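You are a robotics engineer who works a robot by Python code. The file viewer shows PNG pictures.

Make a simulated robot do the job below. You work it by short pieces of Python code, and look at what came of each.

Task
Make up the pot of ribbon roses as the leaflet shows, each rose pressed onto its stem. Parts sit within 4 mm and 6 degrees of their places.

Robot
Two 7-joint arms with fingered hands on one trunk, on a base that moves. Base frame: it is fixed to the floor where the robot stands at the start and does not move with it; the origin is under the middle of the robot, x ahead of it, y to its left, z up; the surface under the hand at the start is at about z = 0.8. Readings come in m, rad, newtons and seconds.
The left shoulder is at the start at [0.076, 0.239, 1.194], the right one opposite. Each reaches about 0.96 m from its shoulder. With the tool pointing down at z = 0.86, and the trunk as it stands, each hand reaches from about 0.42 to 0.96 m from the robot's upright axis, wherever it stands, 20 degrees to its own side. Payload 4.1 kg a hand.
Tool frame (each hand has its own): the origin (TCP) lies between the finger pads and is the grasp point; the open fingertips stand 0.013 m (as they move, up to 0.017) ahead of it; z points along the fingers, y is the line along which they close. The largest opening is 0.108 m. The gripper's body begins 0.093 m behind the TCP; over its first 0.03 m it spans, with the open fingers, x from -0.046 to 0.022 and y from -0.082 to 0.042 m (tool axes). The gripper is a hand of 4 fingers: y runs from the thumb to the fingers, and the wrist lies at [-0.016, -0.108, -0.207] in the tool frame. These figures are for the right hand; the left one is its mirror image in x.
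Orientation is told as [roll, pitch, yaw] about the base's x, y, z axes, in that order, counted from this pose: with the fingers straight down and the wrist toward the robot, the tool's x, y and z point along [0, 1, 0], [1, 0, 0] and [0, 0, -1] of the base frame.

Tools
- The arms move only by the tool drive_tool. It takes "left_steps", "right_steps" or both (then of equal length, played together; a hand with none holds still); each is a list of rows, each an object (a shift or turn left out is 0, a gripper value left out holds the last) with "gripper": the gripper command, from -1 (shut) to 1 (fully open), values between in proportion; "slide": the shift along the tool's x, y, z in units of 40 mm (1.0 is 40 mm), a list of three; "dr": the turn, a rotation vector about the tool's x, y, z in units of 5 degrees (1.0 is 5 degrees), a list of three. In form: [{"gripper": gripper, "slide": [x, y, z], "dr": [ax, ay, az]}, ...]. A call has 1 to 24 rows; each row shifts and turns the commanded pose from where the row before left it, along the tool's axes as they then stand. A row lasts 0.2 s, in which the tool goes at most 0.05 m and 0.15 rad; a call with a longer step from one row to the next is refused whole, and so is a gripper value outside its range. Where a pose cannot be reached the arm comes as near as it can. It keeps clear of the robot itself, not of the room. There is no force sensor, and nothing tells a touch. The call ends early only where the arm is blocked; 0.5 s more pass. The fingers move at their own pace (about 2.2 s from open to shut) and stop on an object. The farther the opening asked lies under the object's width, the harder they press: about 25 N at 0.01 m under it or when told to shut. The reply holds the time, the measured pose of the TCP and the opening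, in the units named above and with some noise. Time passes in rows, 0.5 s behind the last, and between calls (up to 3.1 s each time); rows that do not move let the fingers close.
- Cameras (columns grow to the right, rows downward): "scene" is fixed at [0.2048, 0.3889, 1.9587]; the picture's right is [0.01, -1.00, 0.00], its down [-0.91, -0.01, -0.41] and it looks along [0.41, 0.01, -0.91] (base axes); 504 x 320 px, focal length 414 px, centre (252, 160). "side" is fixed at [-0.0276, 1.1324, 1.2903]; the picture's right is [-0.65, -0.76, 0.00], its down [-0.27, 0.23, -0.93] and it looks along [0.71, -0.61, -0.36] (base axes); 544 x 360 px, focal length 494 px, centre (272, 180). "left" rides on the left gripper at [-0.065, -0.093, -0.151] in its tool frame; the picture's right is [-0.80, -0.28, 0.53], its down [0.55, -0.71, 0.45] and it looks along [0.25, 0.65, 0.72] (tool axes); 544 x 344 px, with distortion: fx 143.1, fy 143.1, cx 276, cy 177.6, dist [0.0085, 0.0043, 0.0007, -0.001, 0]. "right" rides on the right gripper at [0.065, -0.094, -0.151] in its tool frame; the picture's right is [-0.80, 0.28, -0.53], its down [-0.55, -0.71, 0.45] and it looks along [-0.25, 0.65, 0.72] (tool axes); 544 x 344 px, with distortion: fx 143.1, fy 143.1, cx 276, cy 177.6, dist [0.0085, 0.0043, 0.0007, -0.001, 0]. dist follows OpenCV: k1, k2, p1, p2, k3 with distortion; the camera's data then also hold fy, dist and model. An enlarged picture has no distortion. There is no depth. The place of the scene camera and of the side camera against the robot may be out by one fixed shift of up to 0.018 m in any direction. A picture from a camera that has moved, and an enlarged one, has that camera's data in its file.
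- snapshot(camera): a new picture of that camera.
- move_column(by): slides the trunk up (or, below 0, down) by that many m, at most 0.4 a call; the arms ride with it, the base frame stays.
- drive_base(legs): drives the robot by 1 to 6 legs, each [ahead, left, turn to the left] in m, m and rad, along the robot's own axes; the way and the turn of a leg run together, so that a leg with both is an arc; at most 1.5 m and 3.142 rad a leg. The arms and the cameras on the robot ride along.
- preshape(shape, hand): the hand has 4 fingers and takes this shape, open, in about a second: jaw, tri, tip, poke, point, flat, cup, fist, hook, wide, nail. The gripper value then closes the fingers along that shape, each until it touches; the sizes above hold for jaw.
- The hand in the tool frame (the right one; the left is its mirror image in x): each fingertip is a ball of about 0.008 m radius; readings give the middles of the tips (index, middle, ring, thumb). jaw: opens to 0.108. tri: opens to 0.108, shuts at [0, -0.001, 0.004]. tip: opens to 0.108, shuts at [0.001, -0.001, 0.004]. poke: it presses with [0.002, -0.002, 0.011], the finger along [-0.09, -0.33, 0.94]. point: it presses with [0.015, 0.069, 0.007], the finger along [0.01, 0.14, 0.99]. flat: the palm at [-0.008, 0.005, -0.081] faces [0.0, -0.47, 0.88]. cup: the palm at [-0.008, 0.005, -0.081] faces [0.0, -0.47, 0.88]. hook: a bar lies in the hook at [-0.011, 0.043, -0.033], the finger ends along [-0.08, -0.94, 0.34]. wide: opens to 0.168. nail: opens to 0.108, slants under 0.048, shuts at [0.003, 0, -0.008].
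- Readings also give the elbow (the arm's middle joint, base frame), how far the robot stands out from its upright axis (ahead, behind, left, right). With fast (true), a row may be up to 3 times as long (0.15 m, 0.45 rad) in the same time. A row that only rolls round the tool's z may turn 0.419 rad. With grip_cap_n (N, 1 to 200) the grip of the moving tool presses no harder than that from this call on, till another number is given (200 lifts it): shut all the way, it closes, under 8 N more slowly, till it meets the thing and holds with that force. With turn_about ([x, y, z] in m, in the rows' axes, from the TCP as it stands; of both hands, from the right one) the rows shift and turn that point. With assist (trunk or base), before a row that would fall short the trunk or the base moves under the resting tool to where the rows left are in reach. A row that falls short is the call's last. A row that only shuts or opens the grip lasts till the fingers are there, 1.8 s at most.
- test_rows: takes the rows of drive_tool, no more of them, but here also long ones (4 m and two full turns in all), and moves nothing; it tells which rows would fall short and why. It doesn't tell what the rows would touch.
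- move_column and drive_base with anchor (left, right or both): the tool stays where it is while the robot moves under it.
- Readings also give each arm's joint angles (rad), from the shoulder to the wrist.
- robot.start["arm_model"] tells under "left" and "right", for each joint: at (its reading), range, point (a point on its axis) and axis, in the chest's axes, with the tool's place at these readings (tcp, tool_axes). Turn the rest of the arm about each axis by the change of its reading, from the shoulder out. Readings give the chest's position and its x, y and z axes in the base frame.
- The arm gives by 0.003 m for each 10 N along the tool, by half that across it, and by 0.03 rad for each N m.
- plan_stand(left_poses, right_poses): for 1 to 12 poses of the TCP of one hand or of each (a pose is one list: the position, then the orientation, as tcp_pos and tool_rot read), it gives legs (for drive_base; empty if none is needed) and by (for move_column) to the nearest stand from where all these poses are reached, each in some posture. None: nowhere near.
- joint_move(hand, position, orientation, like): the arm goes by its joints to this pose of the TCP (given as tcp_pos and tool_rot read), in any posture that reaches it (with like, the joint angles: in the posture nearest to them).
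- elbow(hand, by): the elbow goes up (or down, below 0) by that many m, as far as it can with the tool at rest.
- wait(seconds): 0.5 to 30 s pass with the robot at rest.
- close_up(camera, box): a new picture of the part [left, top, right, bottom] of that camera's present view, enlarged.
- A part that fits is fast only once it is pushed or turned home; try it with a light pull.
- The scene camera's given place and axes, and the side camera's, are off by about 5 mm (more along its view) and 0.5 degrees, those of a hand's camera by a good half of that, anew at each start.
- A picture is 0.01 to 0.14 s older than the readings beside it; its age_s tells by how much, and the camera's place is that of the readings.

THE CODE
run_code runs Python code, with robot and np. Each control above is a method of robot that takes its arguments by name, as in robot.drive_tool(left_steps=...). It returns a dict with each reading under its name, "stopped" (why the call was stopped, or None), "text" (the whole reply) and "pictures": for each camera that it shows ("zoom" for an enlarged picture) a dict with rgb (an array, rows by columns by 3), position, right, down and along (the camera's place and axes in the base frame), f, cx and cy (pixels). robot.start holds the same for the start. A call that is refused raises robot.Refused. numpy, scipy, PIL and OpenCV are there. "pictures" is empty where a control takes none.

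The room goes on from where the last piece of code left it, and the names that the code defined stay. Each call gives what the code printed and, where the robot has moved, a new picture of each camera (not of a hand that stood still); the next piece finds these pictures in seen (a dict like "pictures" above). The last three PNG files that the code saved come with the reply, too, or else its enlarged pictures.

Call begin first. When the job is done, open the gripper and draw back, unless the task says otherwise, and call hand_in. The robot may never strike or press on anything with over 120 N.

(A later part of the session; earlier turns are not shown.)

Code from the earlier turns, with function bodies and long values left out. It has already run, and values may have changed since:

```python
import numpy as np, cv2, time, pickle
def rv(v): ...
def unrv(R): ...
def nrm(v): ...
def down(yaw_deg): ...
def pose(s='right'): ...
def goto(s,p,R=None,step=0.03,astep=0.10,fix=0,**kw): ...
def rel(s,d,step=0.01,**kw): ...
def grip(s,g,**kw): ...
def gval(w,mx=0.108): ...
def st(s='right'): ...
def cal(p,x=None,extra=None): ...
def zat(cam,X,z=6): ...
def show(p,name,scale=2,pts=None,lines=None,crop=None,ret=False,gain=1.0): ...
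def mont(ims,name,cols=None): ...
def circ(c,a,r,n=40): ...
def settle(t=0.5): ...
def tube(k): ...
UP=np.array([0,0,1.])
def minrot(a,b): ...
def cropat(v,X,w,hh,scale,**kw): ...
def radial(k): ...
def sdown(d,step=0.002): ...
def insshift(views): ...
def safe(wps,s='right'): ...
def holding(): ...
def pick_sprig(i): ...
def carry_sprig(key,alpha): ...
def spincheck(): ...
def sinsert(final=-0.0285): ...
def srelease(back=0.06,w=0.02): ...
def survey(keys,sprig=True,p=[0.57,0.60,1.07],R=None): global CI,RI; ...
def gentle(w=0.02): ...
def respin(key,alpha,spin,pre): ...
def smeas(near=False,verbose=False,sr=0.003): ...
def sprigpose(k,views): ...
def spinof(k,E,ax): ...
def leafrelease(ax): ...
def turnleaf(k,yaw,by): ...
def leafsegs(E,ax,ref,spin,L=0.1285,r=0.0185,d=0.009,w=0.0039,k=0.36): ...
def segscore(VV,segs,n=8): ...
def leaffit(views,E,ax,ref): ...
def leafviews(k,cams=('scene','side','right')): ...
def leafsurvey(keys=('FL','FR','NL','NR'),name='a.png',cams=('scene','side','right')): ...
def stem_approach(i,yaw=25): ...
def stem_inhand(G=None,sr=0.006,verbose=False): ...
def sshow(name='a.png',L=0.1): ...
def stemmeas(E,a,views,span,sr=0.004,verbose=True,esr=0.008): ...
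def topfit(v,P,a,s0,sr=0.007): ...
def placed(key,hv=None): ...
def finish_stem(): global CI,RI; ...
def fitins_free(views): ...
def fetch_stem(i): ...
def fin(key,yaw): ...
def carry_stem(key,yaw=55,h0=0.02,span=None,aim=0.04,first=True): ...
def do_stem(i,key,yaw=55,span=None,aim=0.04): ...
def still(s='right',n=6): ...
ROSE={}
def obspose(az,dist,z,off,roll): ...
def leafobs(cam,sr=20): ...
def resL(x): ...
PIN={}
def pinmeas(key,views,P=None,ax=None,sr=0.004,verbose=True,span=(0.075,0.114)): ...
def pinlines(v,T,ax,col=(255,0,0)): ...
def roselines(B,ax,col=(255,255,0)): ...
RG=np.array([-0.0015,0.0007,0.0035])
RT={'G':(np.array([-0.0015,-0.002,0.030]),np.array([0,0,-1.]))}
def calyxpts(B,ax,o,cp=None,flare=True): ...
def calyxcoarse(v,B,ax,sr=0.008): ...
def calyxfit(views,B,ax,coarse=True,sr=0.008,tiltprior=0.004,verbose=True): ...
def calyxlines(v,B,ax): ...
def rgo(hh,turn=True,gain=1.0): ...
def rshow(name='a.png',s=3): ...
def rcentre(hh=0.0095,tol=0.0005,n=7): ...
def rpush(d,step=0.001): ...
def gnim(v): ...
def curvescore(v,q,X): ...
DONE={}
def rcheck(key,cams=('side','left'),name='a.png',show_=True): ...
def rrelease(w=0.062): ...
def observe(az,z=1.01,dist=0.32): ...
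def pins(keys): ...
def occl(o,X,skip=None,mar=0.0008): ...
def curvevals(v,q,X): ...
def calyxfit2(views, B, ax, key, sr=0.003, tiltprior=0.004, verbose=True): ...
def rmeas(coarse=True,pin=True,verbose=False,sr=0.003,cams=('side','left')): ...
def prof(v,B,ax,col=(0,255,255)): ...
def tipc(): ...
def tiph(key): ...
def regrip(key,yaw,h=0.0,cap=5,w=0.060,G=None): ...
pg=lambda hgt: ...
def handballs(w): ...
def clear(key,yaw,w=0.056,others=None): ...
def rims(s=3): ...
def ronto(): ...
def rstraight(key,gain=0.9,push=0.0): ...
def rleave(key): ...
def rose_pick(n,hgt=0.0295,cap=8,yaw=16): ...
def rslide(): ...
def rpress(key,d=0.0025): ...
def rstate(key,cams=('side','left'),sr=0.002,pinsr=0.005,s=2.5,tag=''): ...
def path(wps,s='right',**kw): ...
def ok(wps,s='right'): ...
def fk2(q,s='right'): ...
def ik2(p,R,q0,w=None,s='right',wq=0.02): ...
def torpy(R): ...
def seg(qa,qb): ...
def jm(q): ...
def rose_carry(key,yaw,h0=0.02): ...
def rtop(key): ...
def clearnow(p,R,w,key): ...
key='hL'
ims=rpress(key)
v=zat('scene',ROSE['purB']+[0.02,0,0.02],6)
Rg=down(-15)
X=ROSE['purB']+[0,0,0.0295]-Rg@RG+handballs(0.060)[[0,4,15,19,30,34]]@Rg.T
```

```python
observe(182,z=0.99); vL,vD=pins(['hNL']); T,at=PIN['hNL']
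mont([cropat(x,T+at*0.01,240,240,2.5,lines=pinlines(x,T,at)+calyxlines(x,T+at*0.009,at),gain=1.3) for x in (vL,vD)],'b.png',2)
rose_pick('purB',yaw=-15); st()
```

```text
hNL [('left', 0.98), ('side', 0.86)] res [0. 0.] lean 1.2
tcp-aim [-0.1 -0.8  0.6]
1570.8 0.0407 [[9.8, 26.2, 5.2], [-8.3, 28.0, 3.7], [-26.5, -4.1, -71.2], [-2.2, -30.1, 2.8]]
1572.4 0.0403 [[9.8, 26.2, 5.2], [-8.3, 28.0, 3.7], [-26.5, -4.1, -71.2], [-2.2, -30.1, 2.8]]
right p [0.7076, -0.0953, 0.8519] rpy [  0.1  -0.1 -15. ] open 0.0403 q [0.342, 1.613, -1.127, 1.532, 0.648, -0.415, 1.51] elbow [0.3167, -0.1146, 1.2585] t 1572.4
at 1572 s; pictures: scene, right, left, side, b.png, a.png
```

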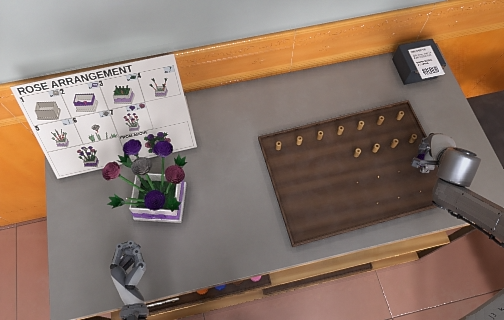

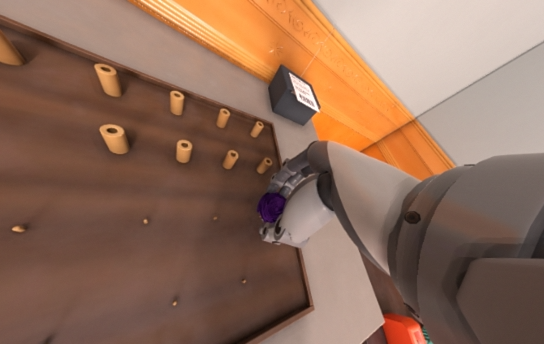

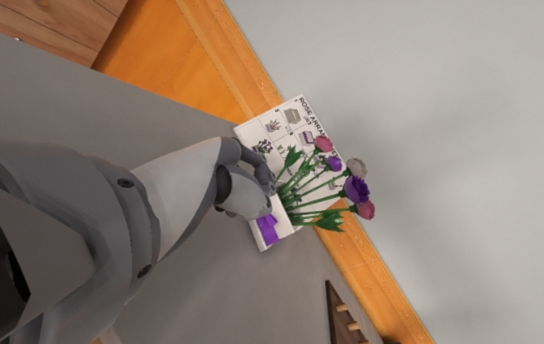

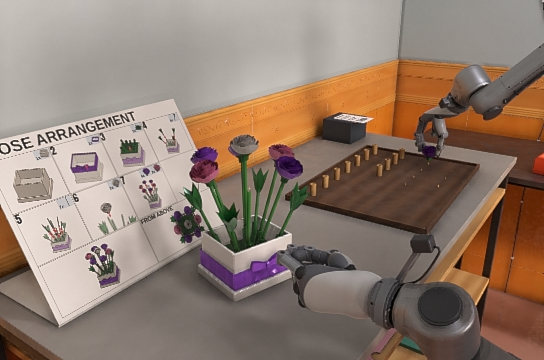

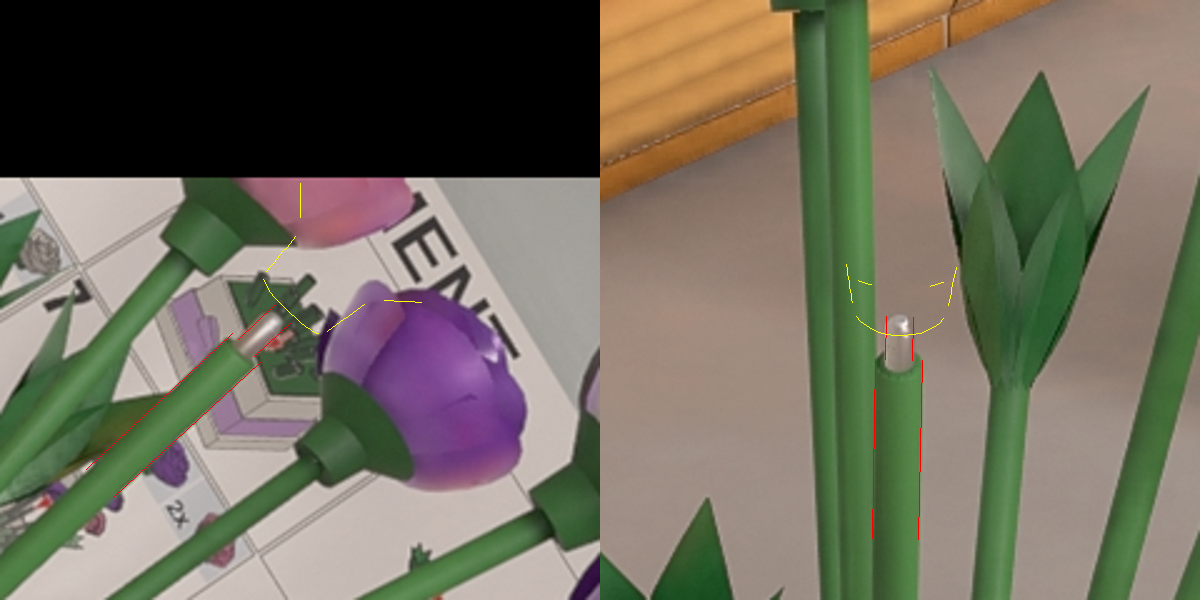

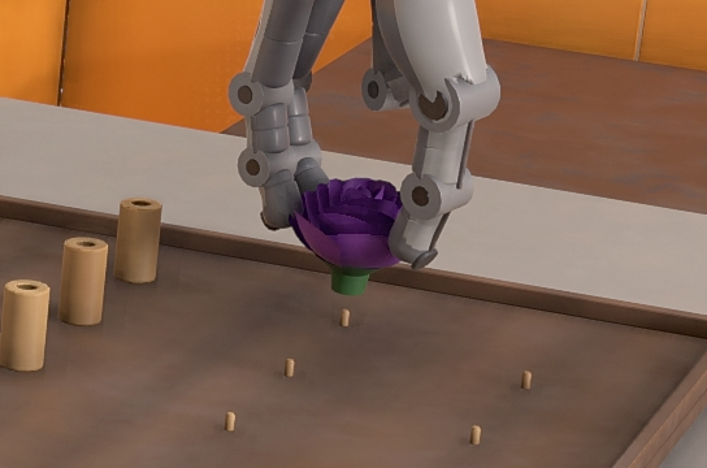

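```python
observe(183,z=1.035); vL,vD=pins(['hNL'])
print([(y,clear('hNL',y,0.052)) for y in (50,56,62,68)])
p0,R0_=pose(); path([([p0[0],p0[1],p0[2]+0.06],R0_),([0.66,0.03,0.98],down(-12)),([0.63,0.25,1.05],down(8))],step=0.03); st()
rose_carry('hNL',60,0.020); key='hNL'
rmeas(sr=0.006,pin=0.003,verbose=True); mont(rims(4),'a.png')
```

```text
hNL [('left', 0.81), ('side', 0.86)] res [0. 0.] lean 1.2
[(50, {'C': 46, 'hFR': 111, 'hR': 87, 'hFL': 77, 'hNR': 19, 'hL': 10}), (56, {'C': 50, 'hFR': 115, 'hR': 83, 'hFL': 79, 'hNR': 16, 'hL': 11}), (62, {'C': 53, 'hFR': 118, 'hR': 80, 'hFL': 83, 'hNR': 13, 'hL': 14}), (68, {'C': 51, 'hFR': 116, 'hR': 77, 'hFL': 86, 'hNR': 11, 'hL': 16})]
right p [0.6293, 0.251, 1.0499] rpy [-0.1  0.3  8.1] open 0.0404 q [0.794, 1.6, -0.958, 2.346, 0.853, -1.175, 1.401] elbow [0.366, -0.08, 1.2942] t 1581.1
1591.5 0.0398 [[10.0, 25.0, 4.1], [-9.6, 29.4, 3.5], [-26.5, -4.1, -71.2], [-2.8, -30.1, 2.3]]
right p [0.5186, 0.7098, 1.0392] rpy [-18.1   1.   60. ] open 0.0398 q [1.407, 0.497, -1.36, 1.937, 0.74, -1.428, 1.007] elbow [0.5094, 0.3125, 1.2313] t 1591.5
calyx score [0.65 0.62] visible [1.0, 1.0]
hNL [('side', 0.77), ('left', 0.74)] res [0. 0.] lean 1.4
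gap 20.5 lat [ 0.93  2.54 -0.19] ang 2.3 | in hand [-1.9  1.8 31.5] open 0.0398 sc [0.65 0.62] [1.0, 1.0]
at 1592 s; pictures: scene, right, left, side, a.png
```

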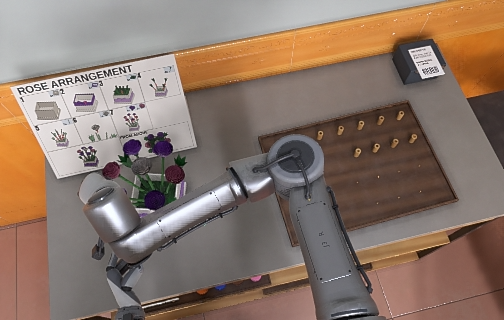

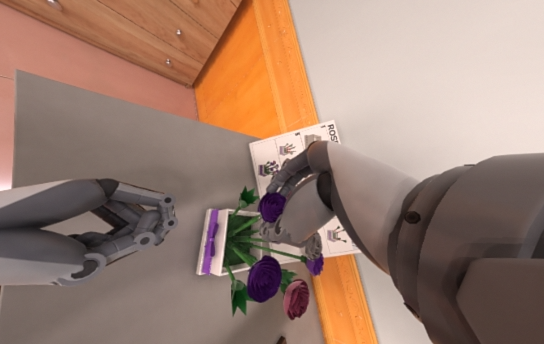

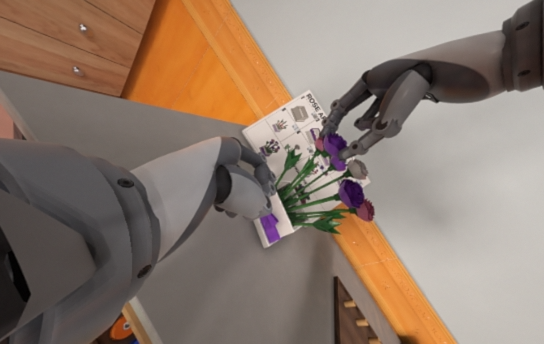

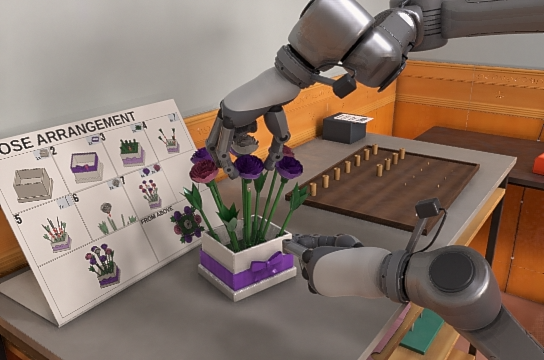

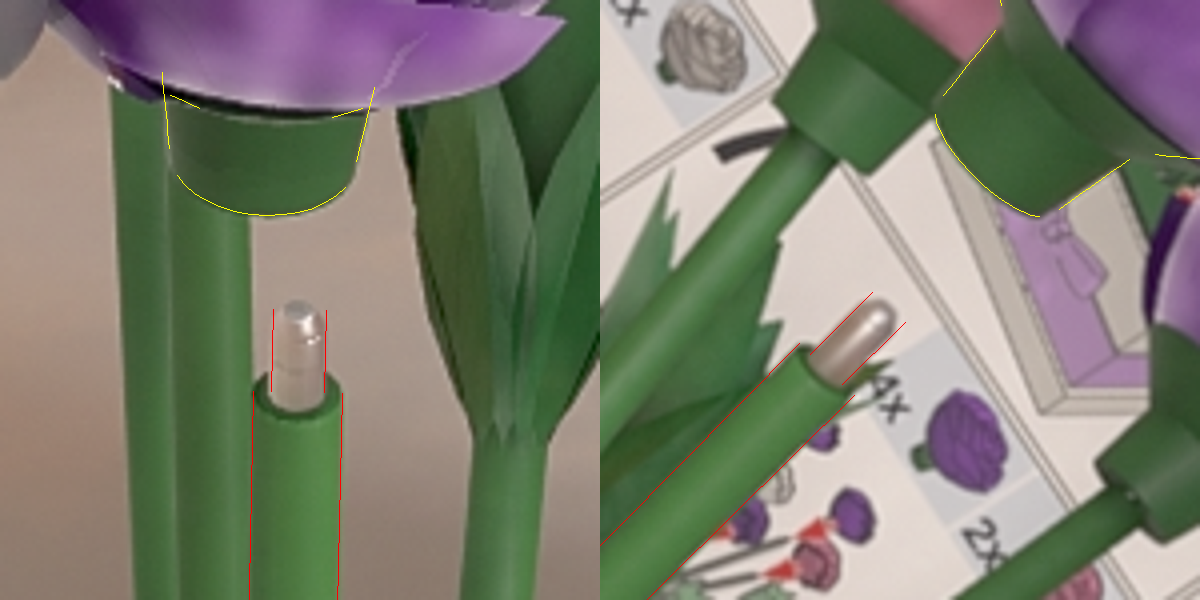

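```python
rgo(0.012); rmeas(sr=0.003); okc=rcentre(0.009); print(okc); mont(rims(4),'a.png',2)
```

```text
gap 11.6 lat [ 0.28 -0.88  0.24] ang 1.5 | in hand [-3.1  2.1 31.3] open 0.0398 sc [0.67 0.83] [1.0, 1.0]
gap 7.3 lat [2.88 1.5  0.55] ang 1.6 | in hand [-4.3  4.4 34.5] open 0.0398 sc [0.42 0.89] [1.0, 1.0]
gap 10.6 lat [-3.53 -1.26 -0.78] ang 1.4 | in hand [-1.2  3.  32. ] open 0.0397 sc [0.66 0.83] [1.0, 1.0]
gap 9.3 lat [1.05 0.09 0.28] ang 1.8 | in hand [-2.7  3.7 32.6] open 0.0401 sc [0.68 0.81] [1.0, 1.0]
gap 8.6 lat [-0.2   0.02 -0.06] ang 1.9 | in hand [-3.6  3.9 32.5] open 0.0401 sc [0.67 0.81] [1.0, 1.0]
True
at 1599 s; pictures: scene, right, side, a.png
```

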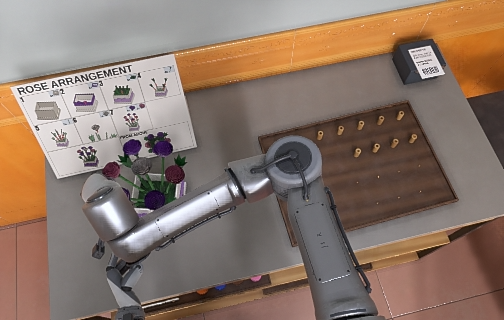

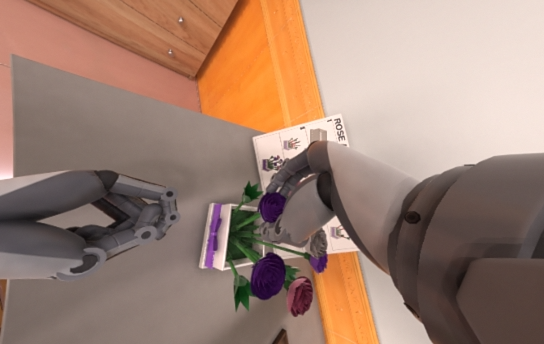

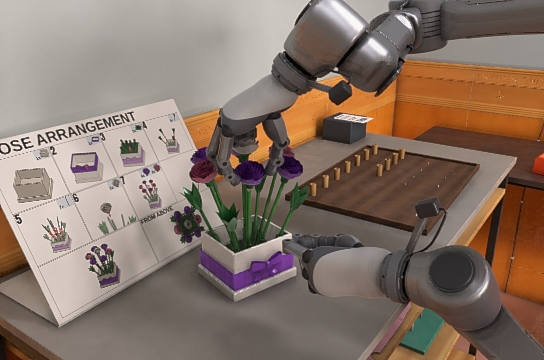

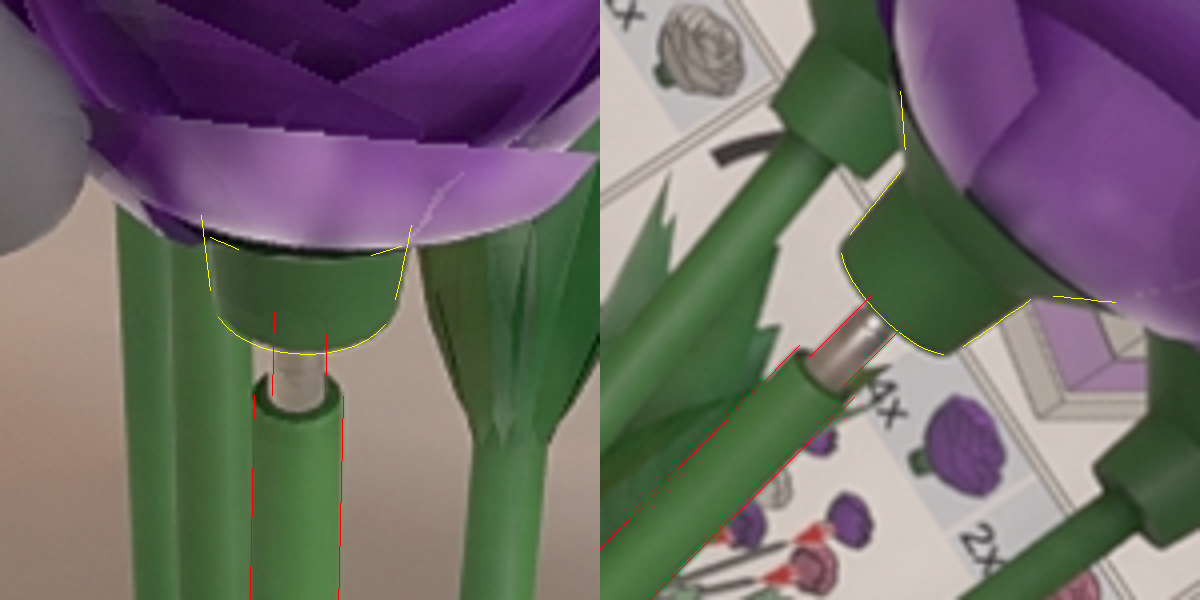

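```python
okc=rslide(); print(okc); mont(rims(4),'a.png',2)
```

```text
gap 6.2 lat [-0.99  0.27 -0.3 ] ang 3.7 | in hand [-5.3  3.6 30.8] open 0.0399 sc [0.53 0.86] [1.0, 1.0]
gap 2.7 lat [0.98 0.24 0.22] ang 6.0 | in hand [-4.5  5.3 29.5] open 0.0382 sc [0.58 0.79] [1.0, 1.0]
False
at 1602 s; pictures: scene, right, side, a.png
```

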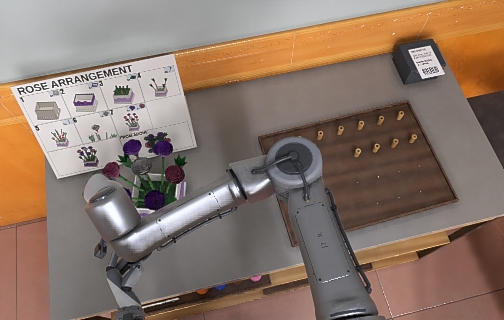

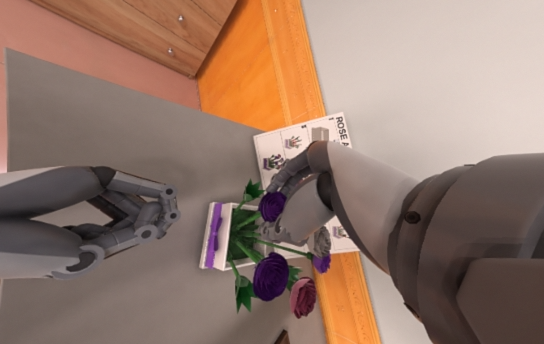

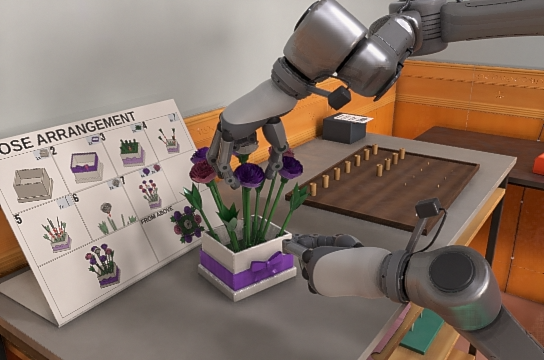

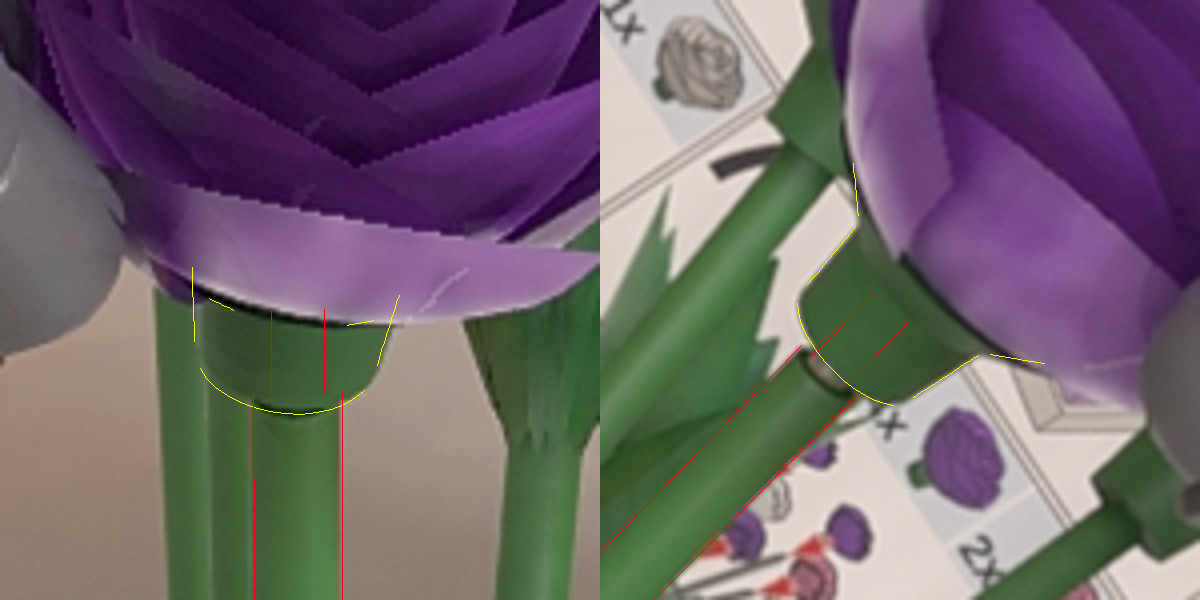

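```python
rmeas(sr=0.002); T,at=PIN[key]; print(RT['ax']-at,(at-tube(key)[1])*135)
rstraight(key,0.7,0.001); rmeas(sr=0.002); ims=rims()
for k in range(3):
    if RT['h']<0.0007 or np.linalg.norm(RT['lat'])>0.0015 or RT['ang']>6: break
    rpush(min(0.002,RT['h'])); rmeas(sr=0.002)
mont(ims+rims(),'a.png',2)
```

```text
gap 2.9 lat [0.87 0.27 0.18] ang 8.6 | in hand [-4.7  5.2 29.2] open 0.0379 sc [0.65 0.81] [1.0, 1.0]
[-0.0958 -0.1132 -0.016 ] [-0.5443  2.5854 -0.597 ]
gap 2.8 lat [0.43 0.44 0.03] ang 3.2 | in hand [-4.9  5.3 29.8] open 0.0383 sc [0.68 0.85] [1.0, 1.0]
gap 0.4 lat [0.82 0.61 0.11] ang 3.3 | in hand [-4.4  5.5 30.2] open 0.0392 sc [0.64 0.81] [1.0, 1.0]
at 1606 s; pictures: scene, right, side, a.png
```

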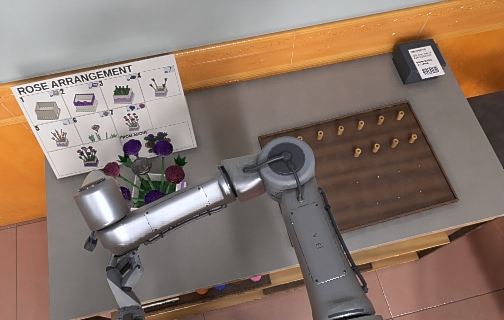

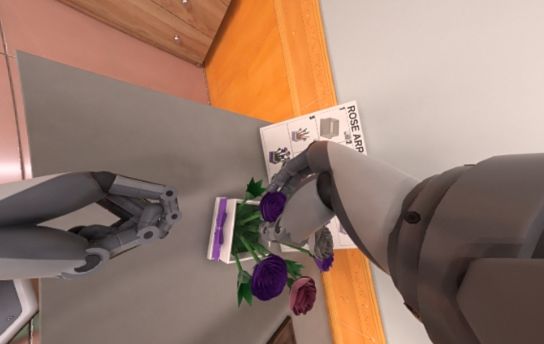

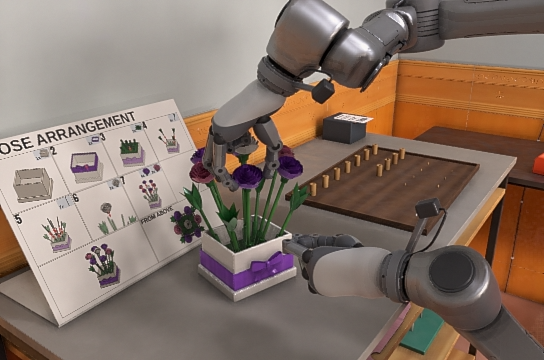

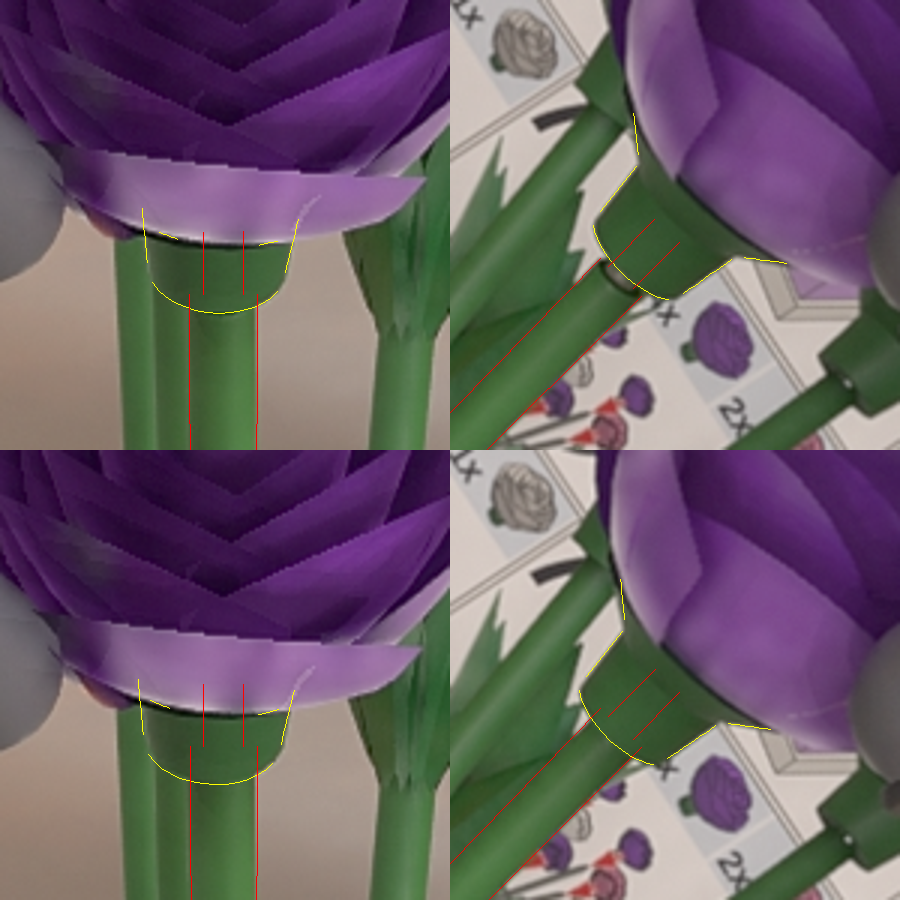

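```python
p,R=pose(); cl=clearnow(p,R,0.050,key); print(cl)
if min(cl.values())>2:
    mont(rtop(key),'a.png',2)
    T,at=PIN[key]; D=rv(unrv(minrot(RT['ax'],at))*0.9); p,R=pose(); c=T+at*0.002
    print(clearnow(c+D@(p-c),D@R,0.045,key))
```

```text
{'C': 53, 'hFR': 116, 'hR': 84, 'hFL': 80, 'hNR': 17, 'hL': 10}
open gap -0.96 lat 1.20 ang 1.5 lean 1.4 [-2.1  2.2 -1. ] | tips h 39.4 [-0.8  0.3 -0.3] open 0.0498 [0.12 0.48]
shut gap 0.50 lat 0.29 ang 7.5 lean 1.5 [-3.1 -1.7 -0.6] | tips h 40.1 [-1.6  7.4 -1.6] open 0.0269 [0.18 0.48]
[-0.1145  0.0408 -0.0478]
{'C': 50, 'hFR': 117, 'hR': 87, 'hFL': 82, 'hNR': 23, 'hL': 14}
at 1615 s; pictures: scene, right, side, a.png
```

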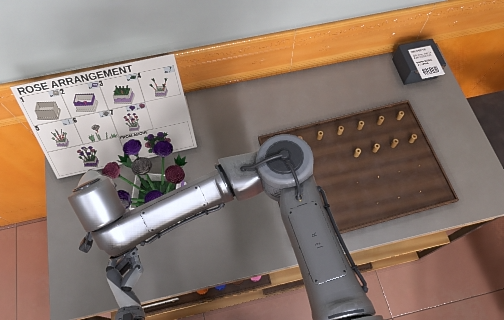

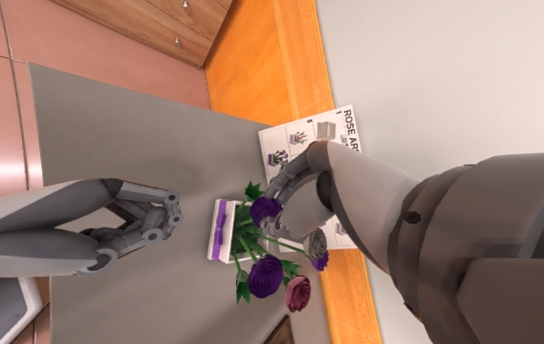

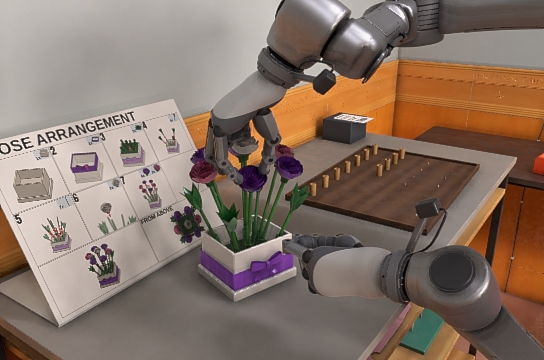

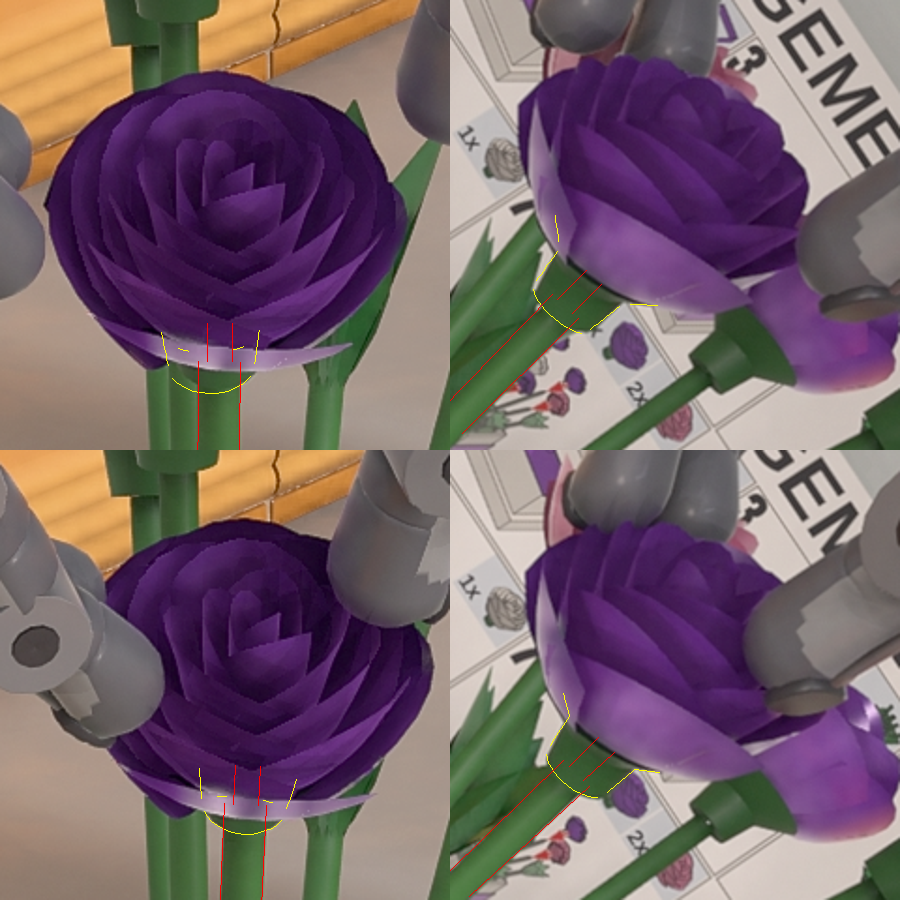

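```python
T,at=PIN[key]; o=cal(RT['views'][0])['position']; d=nrm(o-T); d=nrm(d-(d@at)*at); print(d)
dd=nrm(d+0.4*nrm(RT['ax']-at)); RT['ax']=nrm(at+np.tan(np.radians(10))*dd)
rstraight(key,0.9,0.0005); ims=rstate(key,tag='turned'); print(RT['ax']-PIN[key][1]); mont(ims,'a.png',2)
```

```text
[-0.7249  0.6195 -0.3013]
turned gap -0.32 lat 0.25 ang 2.9 lean 1.7 [-3.7 -1.  -0.9] | tips h 40.9 [2.9 3.9 0.2] open 0.0269 [0.72 0.67]
[-0.0479 -0.0079 -0.014 ]
at 1617 s; pictures: scene, right, side, a.png
```

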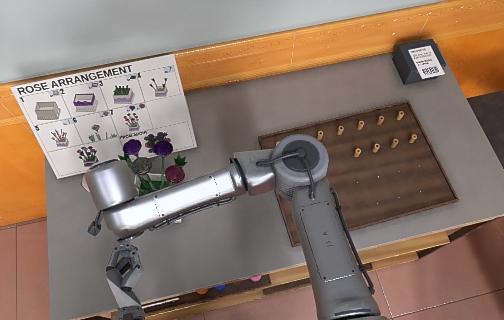

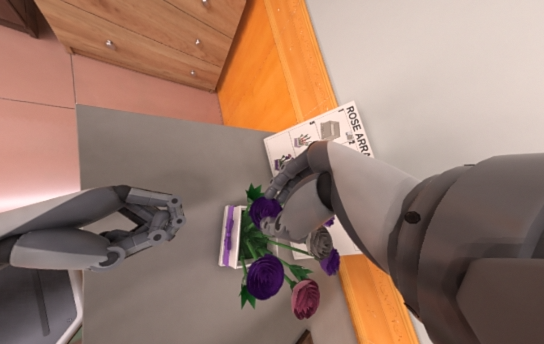

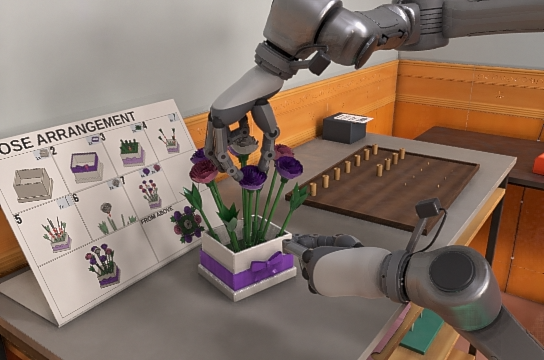

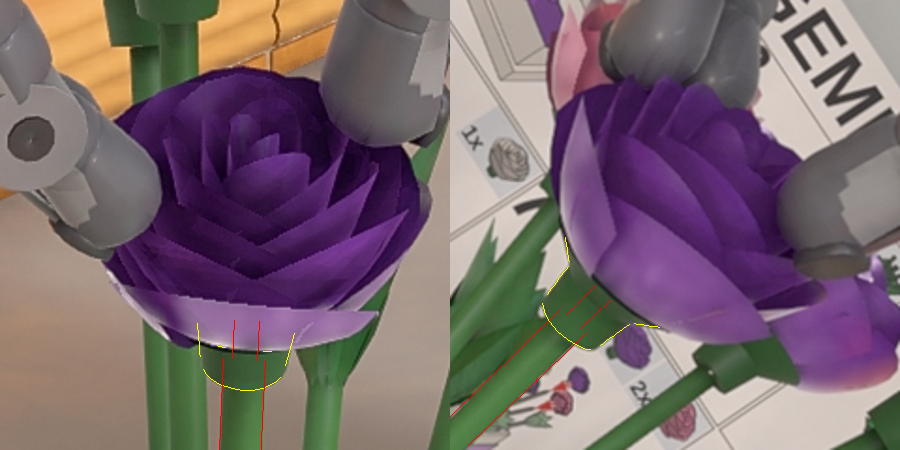

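```python
ims=rpress(key); mont(ims,'a.png',2)
```

```text
turned gap -0.46 lat 0.23 ang 2.0 lean 1.4 [-3.  -1.3 -0.6] | tips h 42.1 [4.4 5.7 0.4] open 0.0269 [0.73 0.67]
pressed gap -0.47 lat 0.28 ang 1.9 lean 1.4 [-3.2 -0.7 -0.8] | tips h 41.7 [4.8 5.5 0.5] open 0.027 [0.71 0.64]
free gap 0.30 lat 0.36 ang 3.2 lean 1.4 [-2.8  1.3 -1. ] | tips h 46.5 [3.5 0.9 0.8] open 0.0461 [0.67 0.76]
at 1625 s; pictures: scene, right, side, a.png
```

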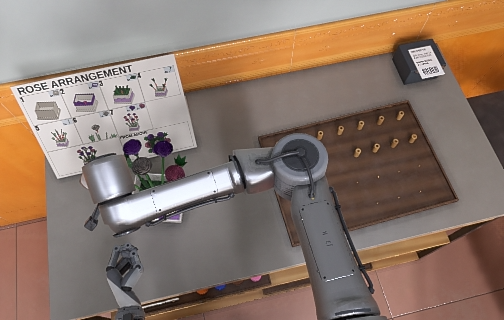

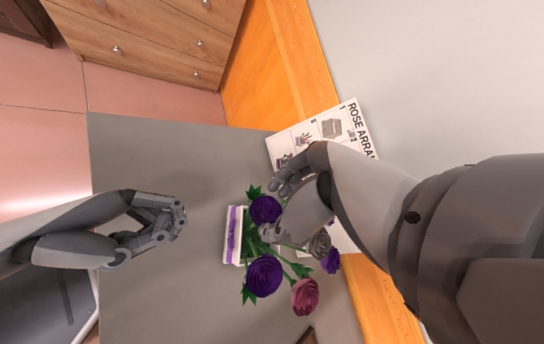

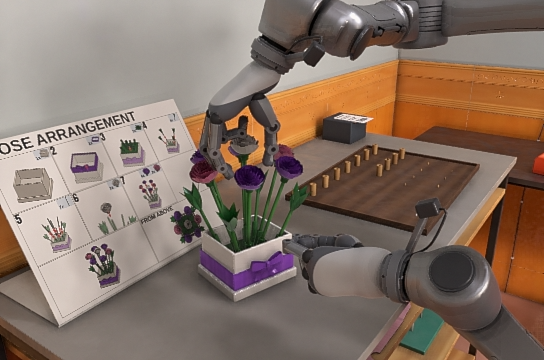

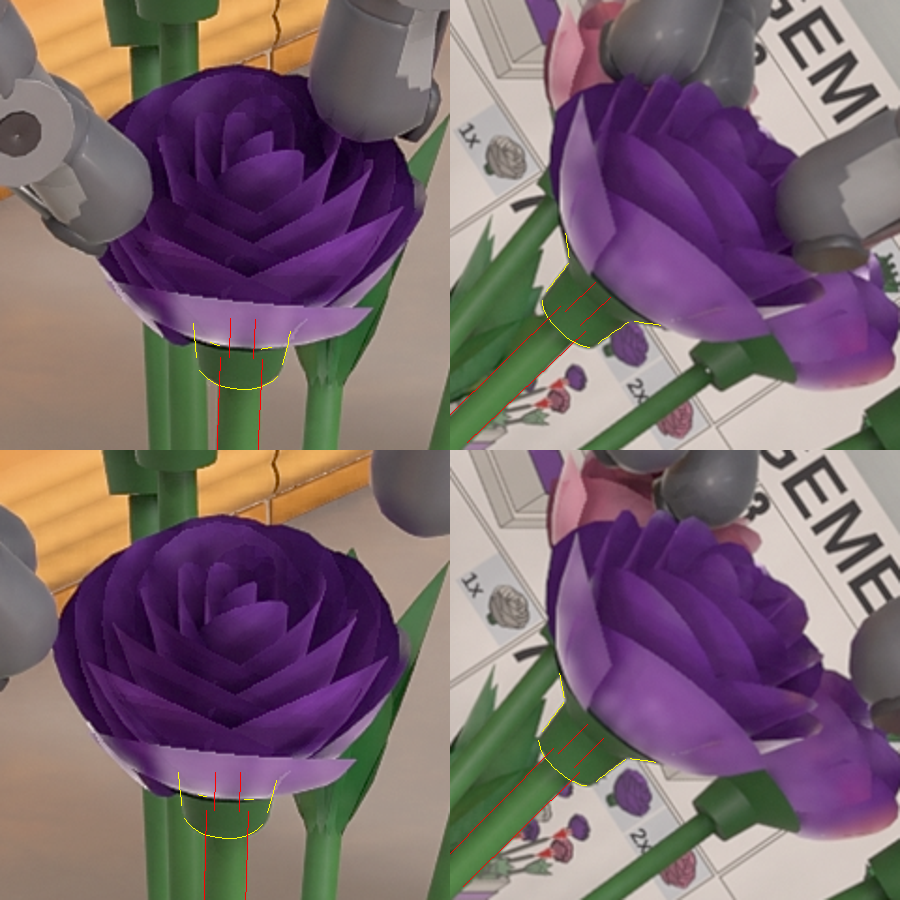

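```python
src='''
def pulltest(key,yaw,w=0.055):
    RT['key']=key; rstate(key,tag='before'); regrip(key,yaw,w=w,G=np.array([-0.003,0.001,0.0325]))
    rpush(-0.004); ims=rstate(key,sr=0.007,tag='pulled')
    rpush(min(0.006,max(0.002,RT['h']-0.001))); T,at=PIN[key]; grip('right',gval(w)); settle(); rel('right',at*0.04,step=0.008); still(); settle(1.0)
    ims+=rstate(key,sr=0.003,tag='after'); DONE[key]=(RT['B'],RT['ax']); p0,R0_=pose(); goto('right',[p0[0],p0[1],max(p0[2],1.125)],R0_,step=0.02)
    return ims
'''
open('lib49.py','w').write(src); exec(src)
rleave('hNL'); observe(183,z=1.015)
mont(pulltest('hNL',60),'a.png',2)
```

```text
before gap -0.00 lat 0.36 ang 2.0 lean 1.6 [-3.1  1.6 -1.1] | tips h 134.9 [16.3 -9.   6.3] open 0.0461 [0.65 0.74]
goto err mm [ 1.2  2.8 -0.4] deg 0.11
1641.9 0.0434 [[8.7, 28.3, 4.3], [-9.8, 29.7, 4.0], [-26.8, -5.3, -68.6], [-2.0, -29.9, 2.8]]
pulled gap 3.76 lat 0.36 ang 2.6 lean 1.4 [-3.   1.2 -1. ] | tips h 33.3 [-2.1  1.  -0.8] open 0.0434 [0.69 0.75]
after gap 0.00 lat 0.44 ang 1.7 lean 1.5 [-3.1  1.2 -1. ] | tips h 70.2 [-1.1 -0.5 -0.2] open 0.0542 [0.66 0.78]
at 1653 s; pictures: scene, right, left, side, a.png
```

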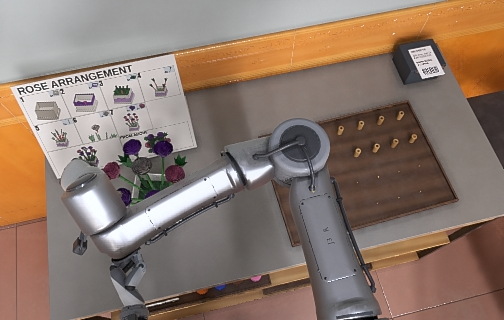

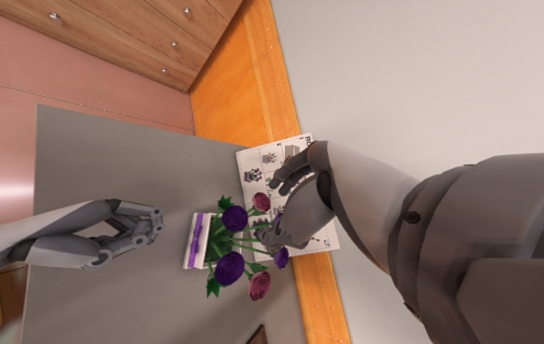

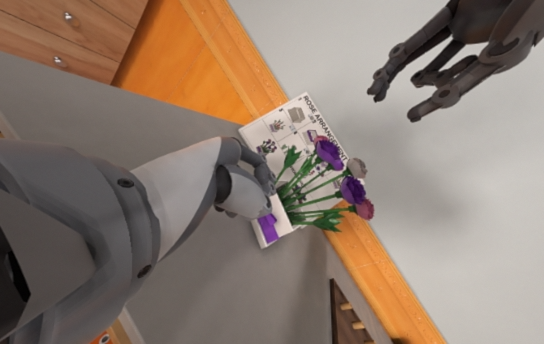

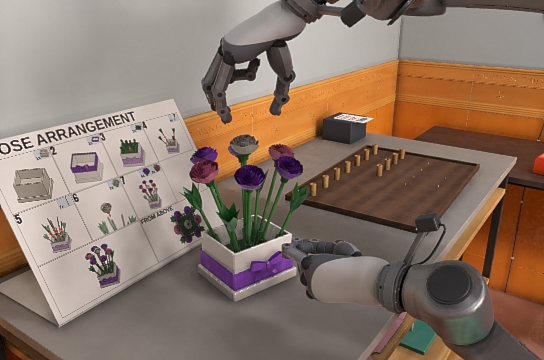

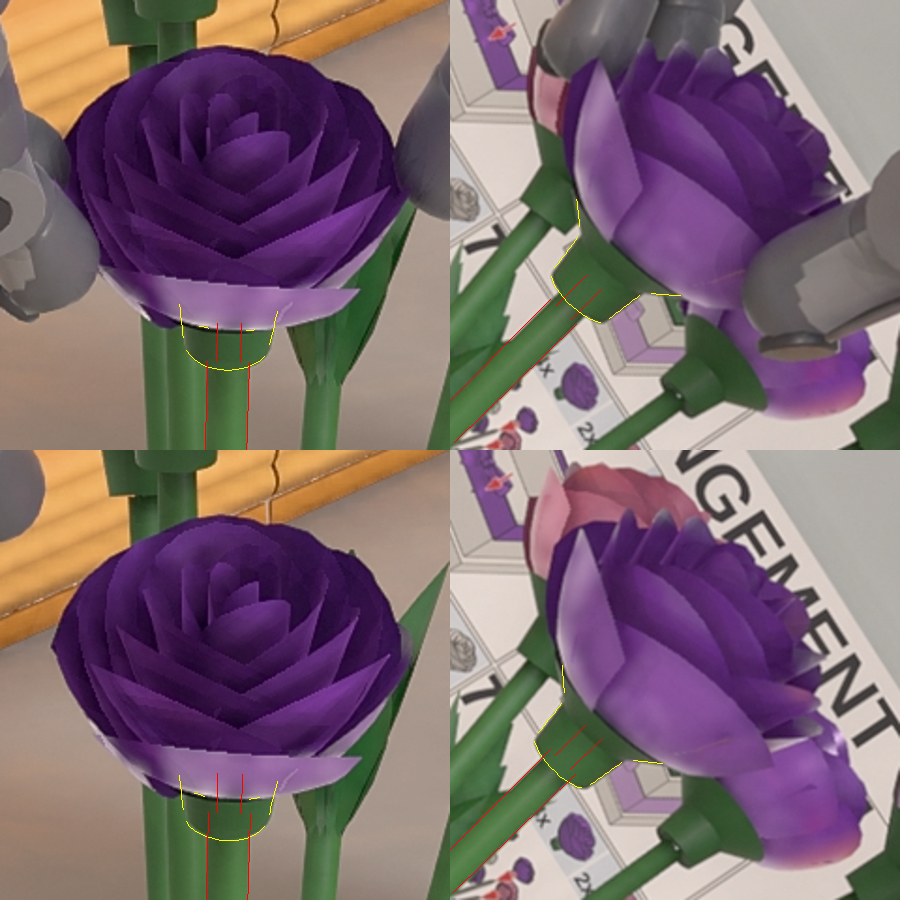

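```python
for k in ('hL','hFL','hNR','hR'):
    print(k,[(y,min(clear(k,y,0.053).values())) for y in range(-10,100,10)])
```

```text
hL [(-10, 10), (0, 13), (10, 11), (20, 9), (30, 9), (40, 11), (50, 14), (60, 18), (70, 13), (80, 10), (90, 9)]
hFL [(-10, 14), (0, 15), (10, 10), (20, 6), (30, 5), (40, 7), (50, 11), (60, 12), (70, 8), (80, 5), (90, 5)]
hNR [(-10, 7), (0, 9), (10, 8), (20, 10), (30, 10), (40, 10), (50, 10), (60, 7), (70, 6), (80, 7), (90, 8)]
hR [(-10, 9), (0, 7), (10, 7), (20, 8), (30, 8), (40, 8), (50, 7), (60, 3), (70, 2), (80, 4), (90, 4)]
at 1653 s; pictures: none, as the robot has not moved
```

```python
ims=pulltest('hL',58,0.054); mont(ims,'a.png',2)
ims=pulltest('hFL',55,0.054); mont(ims,'b.png',2); st()
```

```text
before gap 0.16 lat 0.08 ang 2.5 lean 1.7 [ 1.2  3.7 -1.2] | tips h 115.8 [-84.6 -57.4  21.4] open 0.0542 [0.64 0.93]
1664.7 0.0417 [[10.0, 26.2, 3.2], [-9.4, 27.9, 3.6], [-27.4, -5.7, -68.6], [-4.2, -30.2, 2.7]]
pulled gap 4.86 lat 0.08 ang 1.3 lean 1.1 [-0.2  2.5 -0.8] | tips h 32.8 [-1.4  1.5 -0.5] open 0.0418 [0.54 0.59]
after gap -0.17 lat 0.09 ang 2.4 lean 1.6 [ 0.1  3.6 -1.2] | tips h 67.9 [-0.5  1.  -0.3] open 0.0535 [0.53 0.87]
before gap 2.11 lat 7.04 ang 4.0 lean 2.2 [ 5.   0.8 -1.6] | tips h 115.8 [-93.3  42.7  23. ] open 0.0535 [0.   0.91]
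1687.6 0.0388 [[10.4, 24.0, 3.4], [-8.8, 27.8, 4.7], [-27.3, -6.2, -69.4], [-2.7, -30.0, 2.9]]
pulled gap 7.26 lat 5.32 ang 2.8 lean 2.3 [ 5.1 -0.4 -1.5] | tips h 32.7 [-4.3  3.3  0.9] open 0.0382 [0.   0.88]
after gap 2.33 lat 7.00 ang 3.6 lean 2.3 [ 5.1 -0.4 -1.5] | tips h 65.6 [-3.4  2.8  0.7] open 0.0526 [0.  0.9]
right p [0.6676, 0.7039, 1.1271] rpy [10.  17.  56.7] open 0.0526 q [1.543, 0.436, -1.03, 1.073, 1.491, -1.403, 0.393] elbow [0.5022, 0.3488, 1.2855] t 1698.6
at 1699 s; pictures: scene, right, side, a.png, b.png
```

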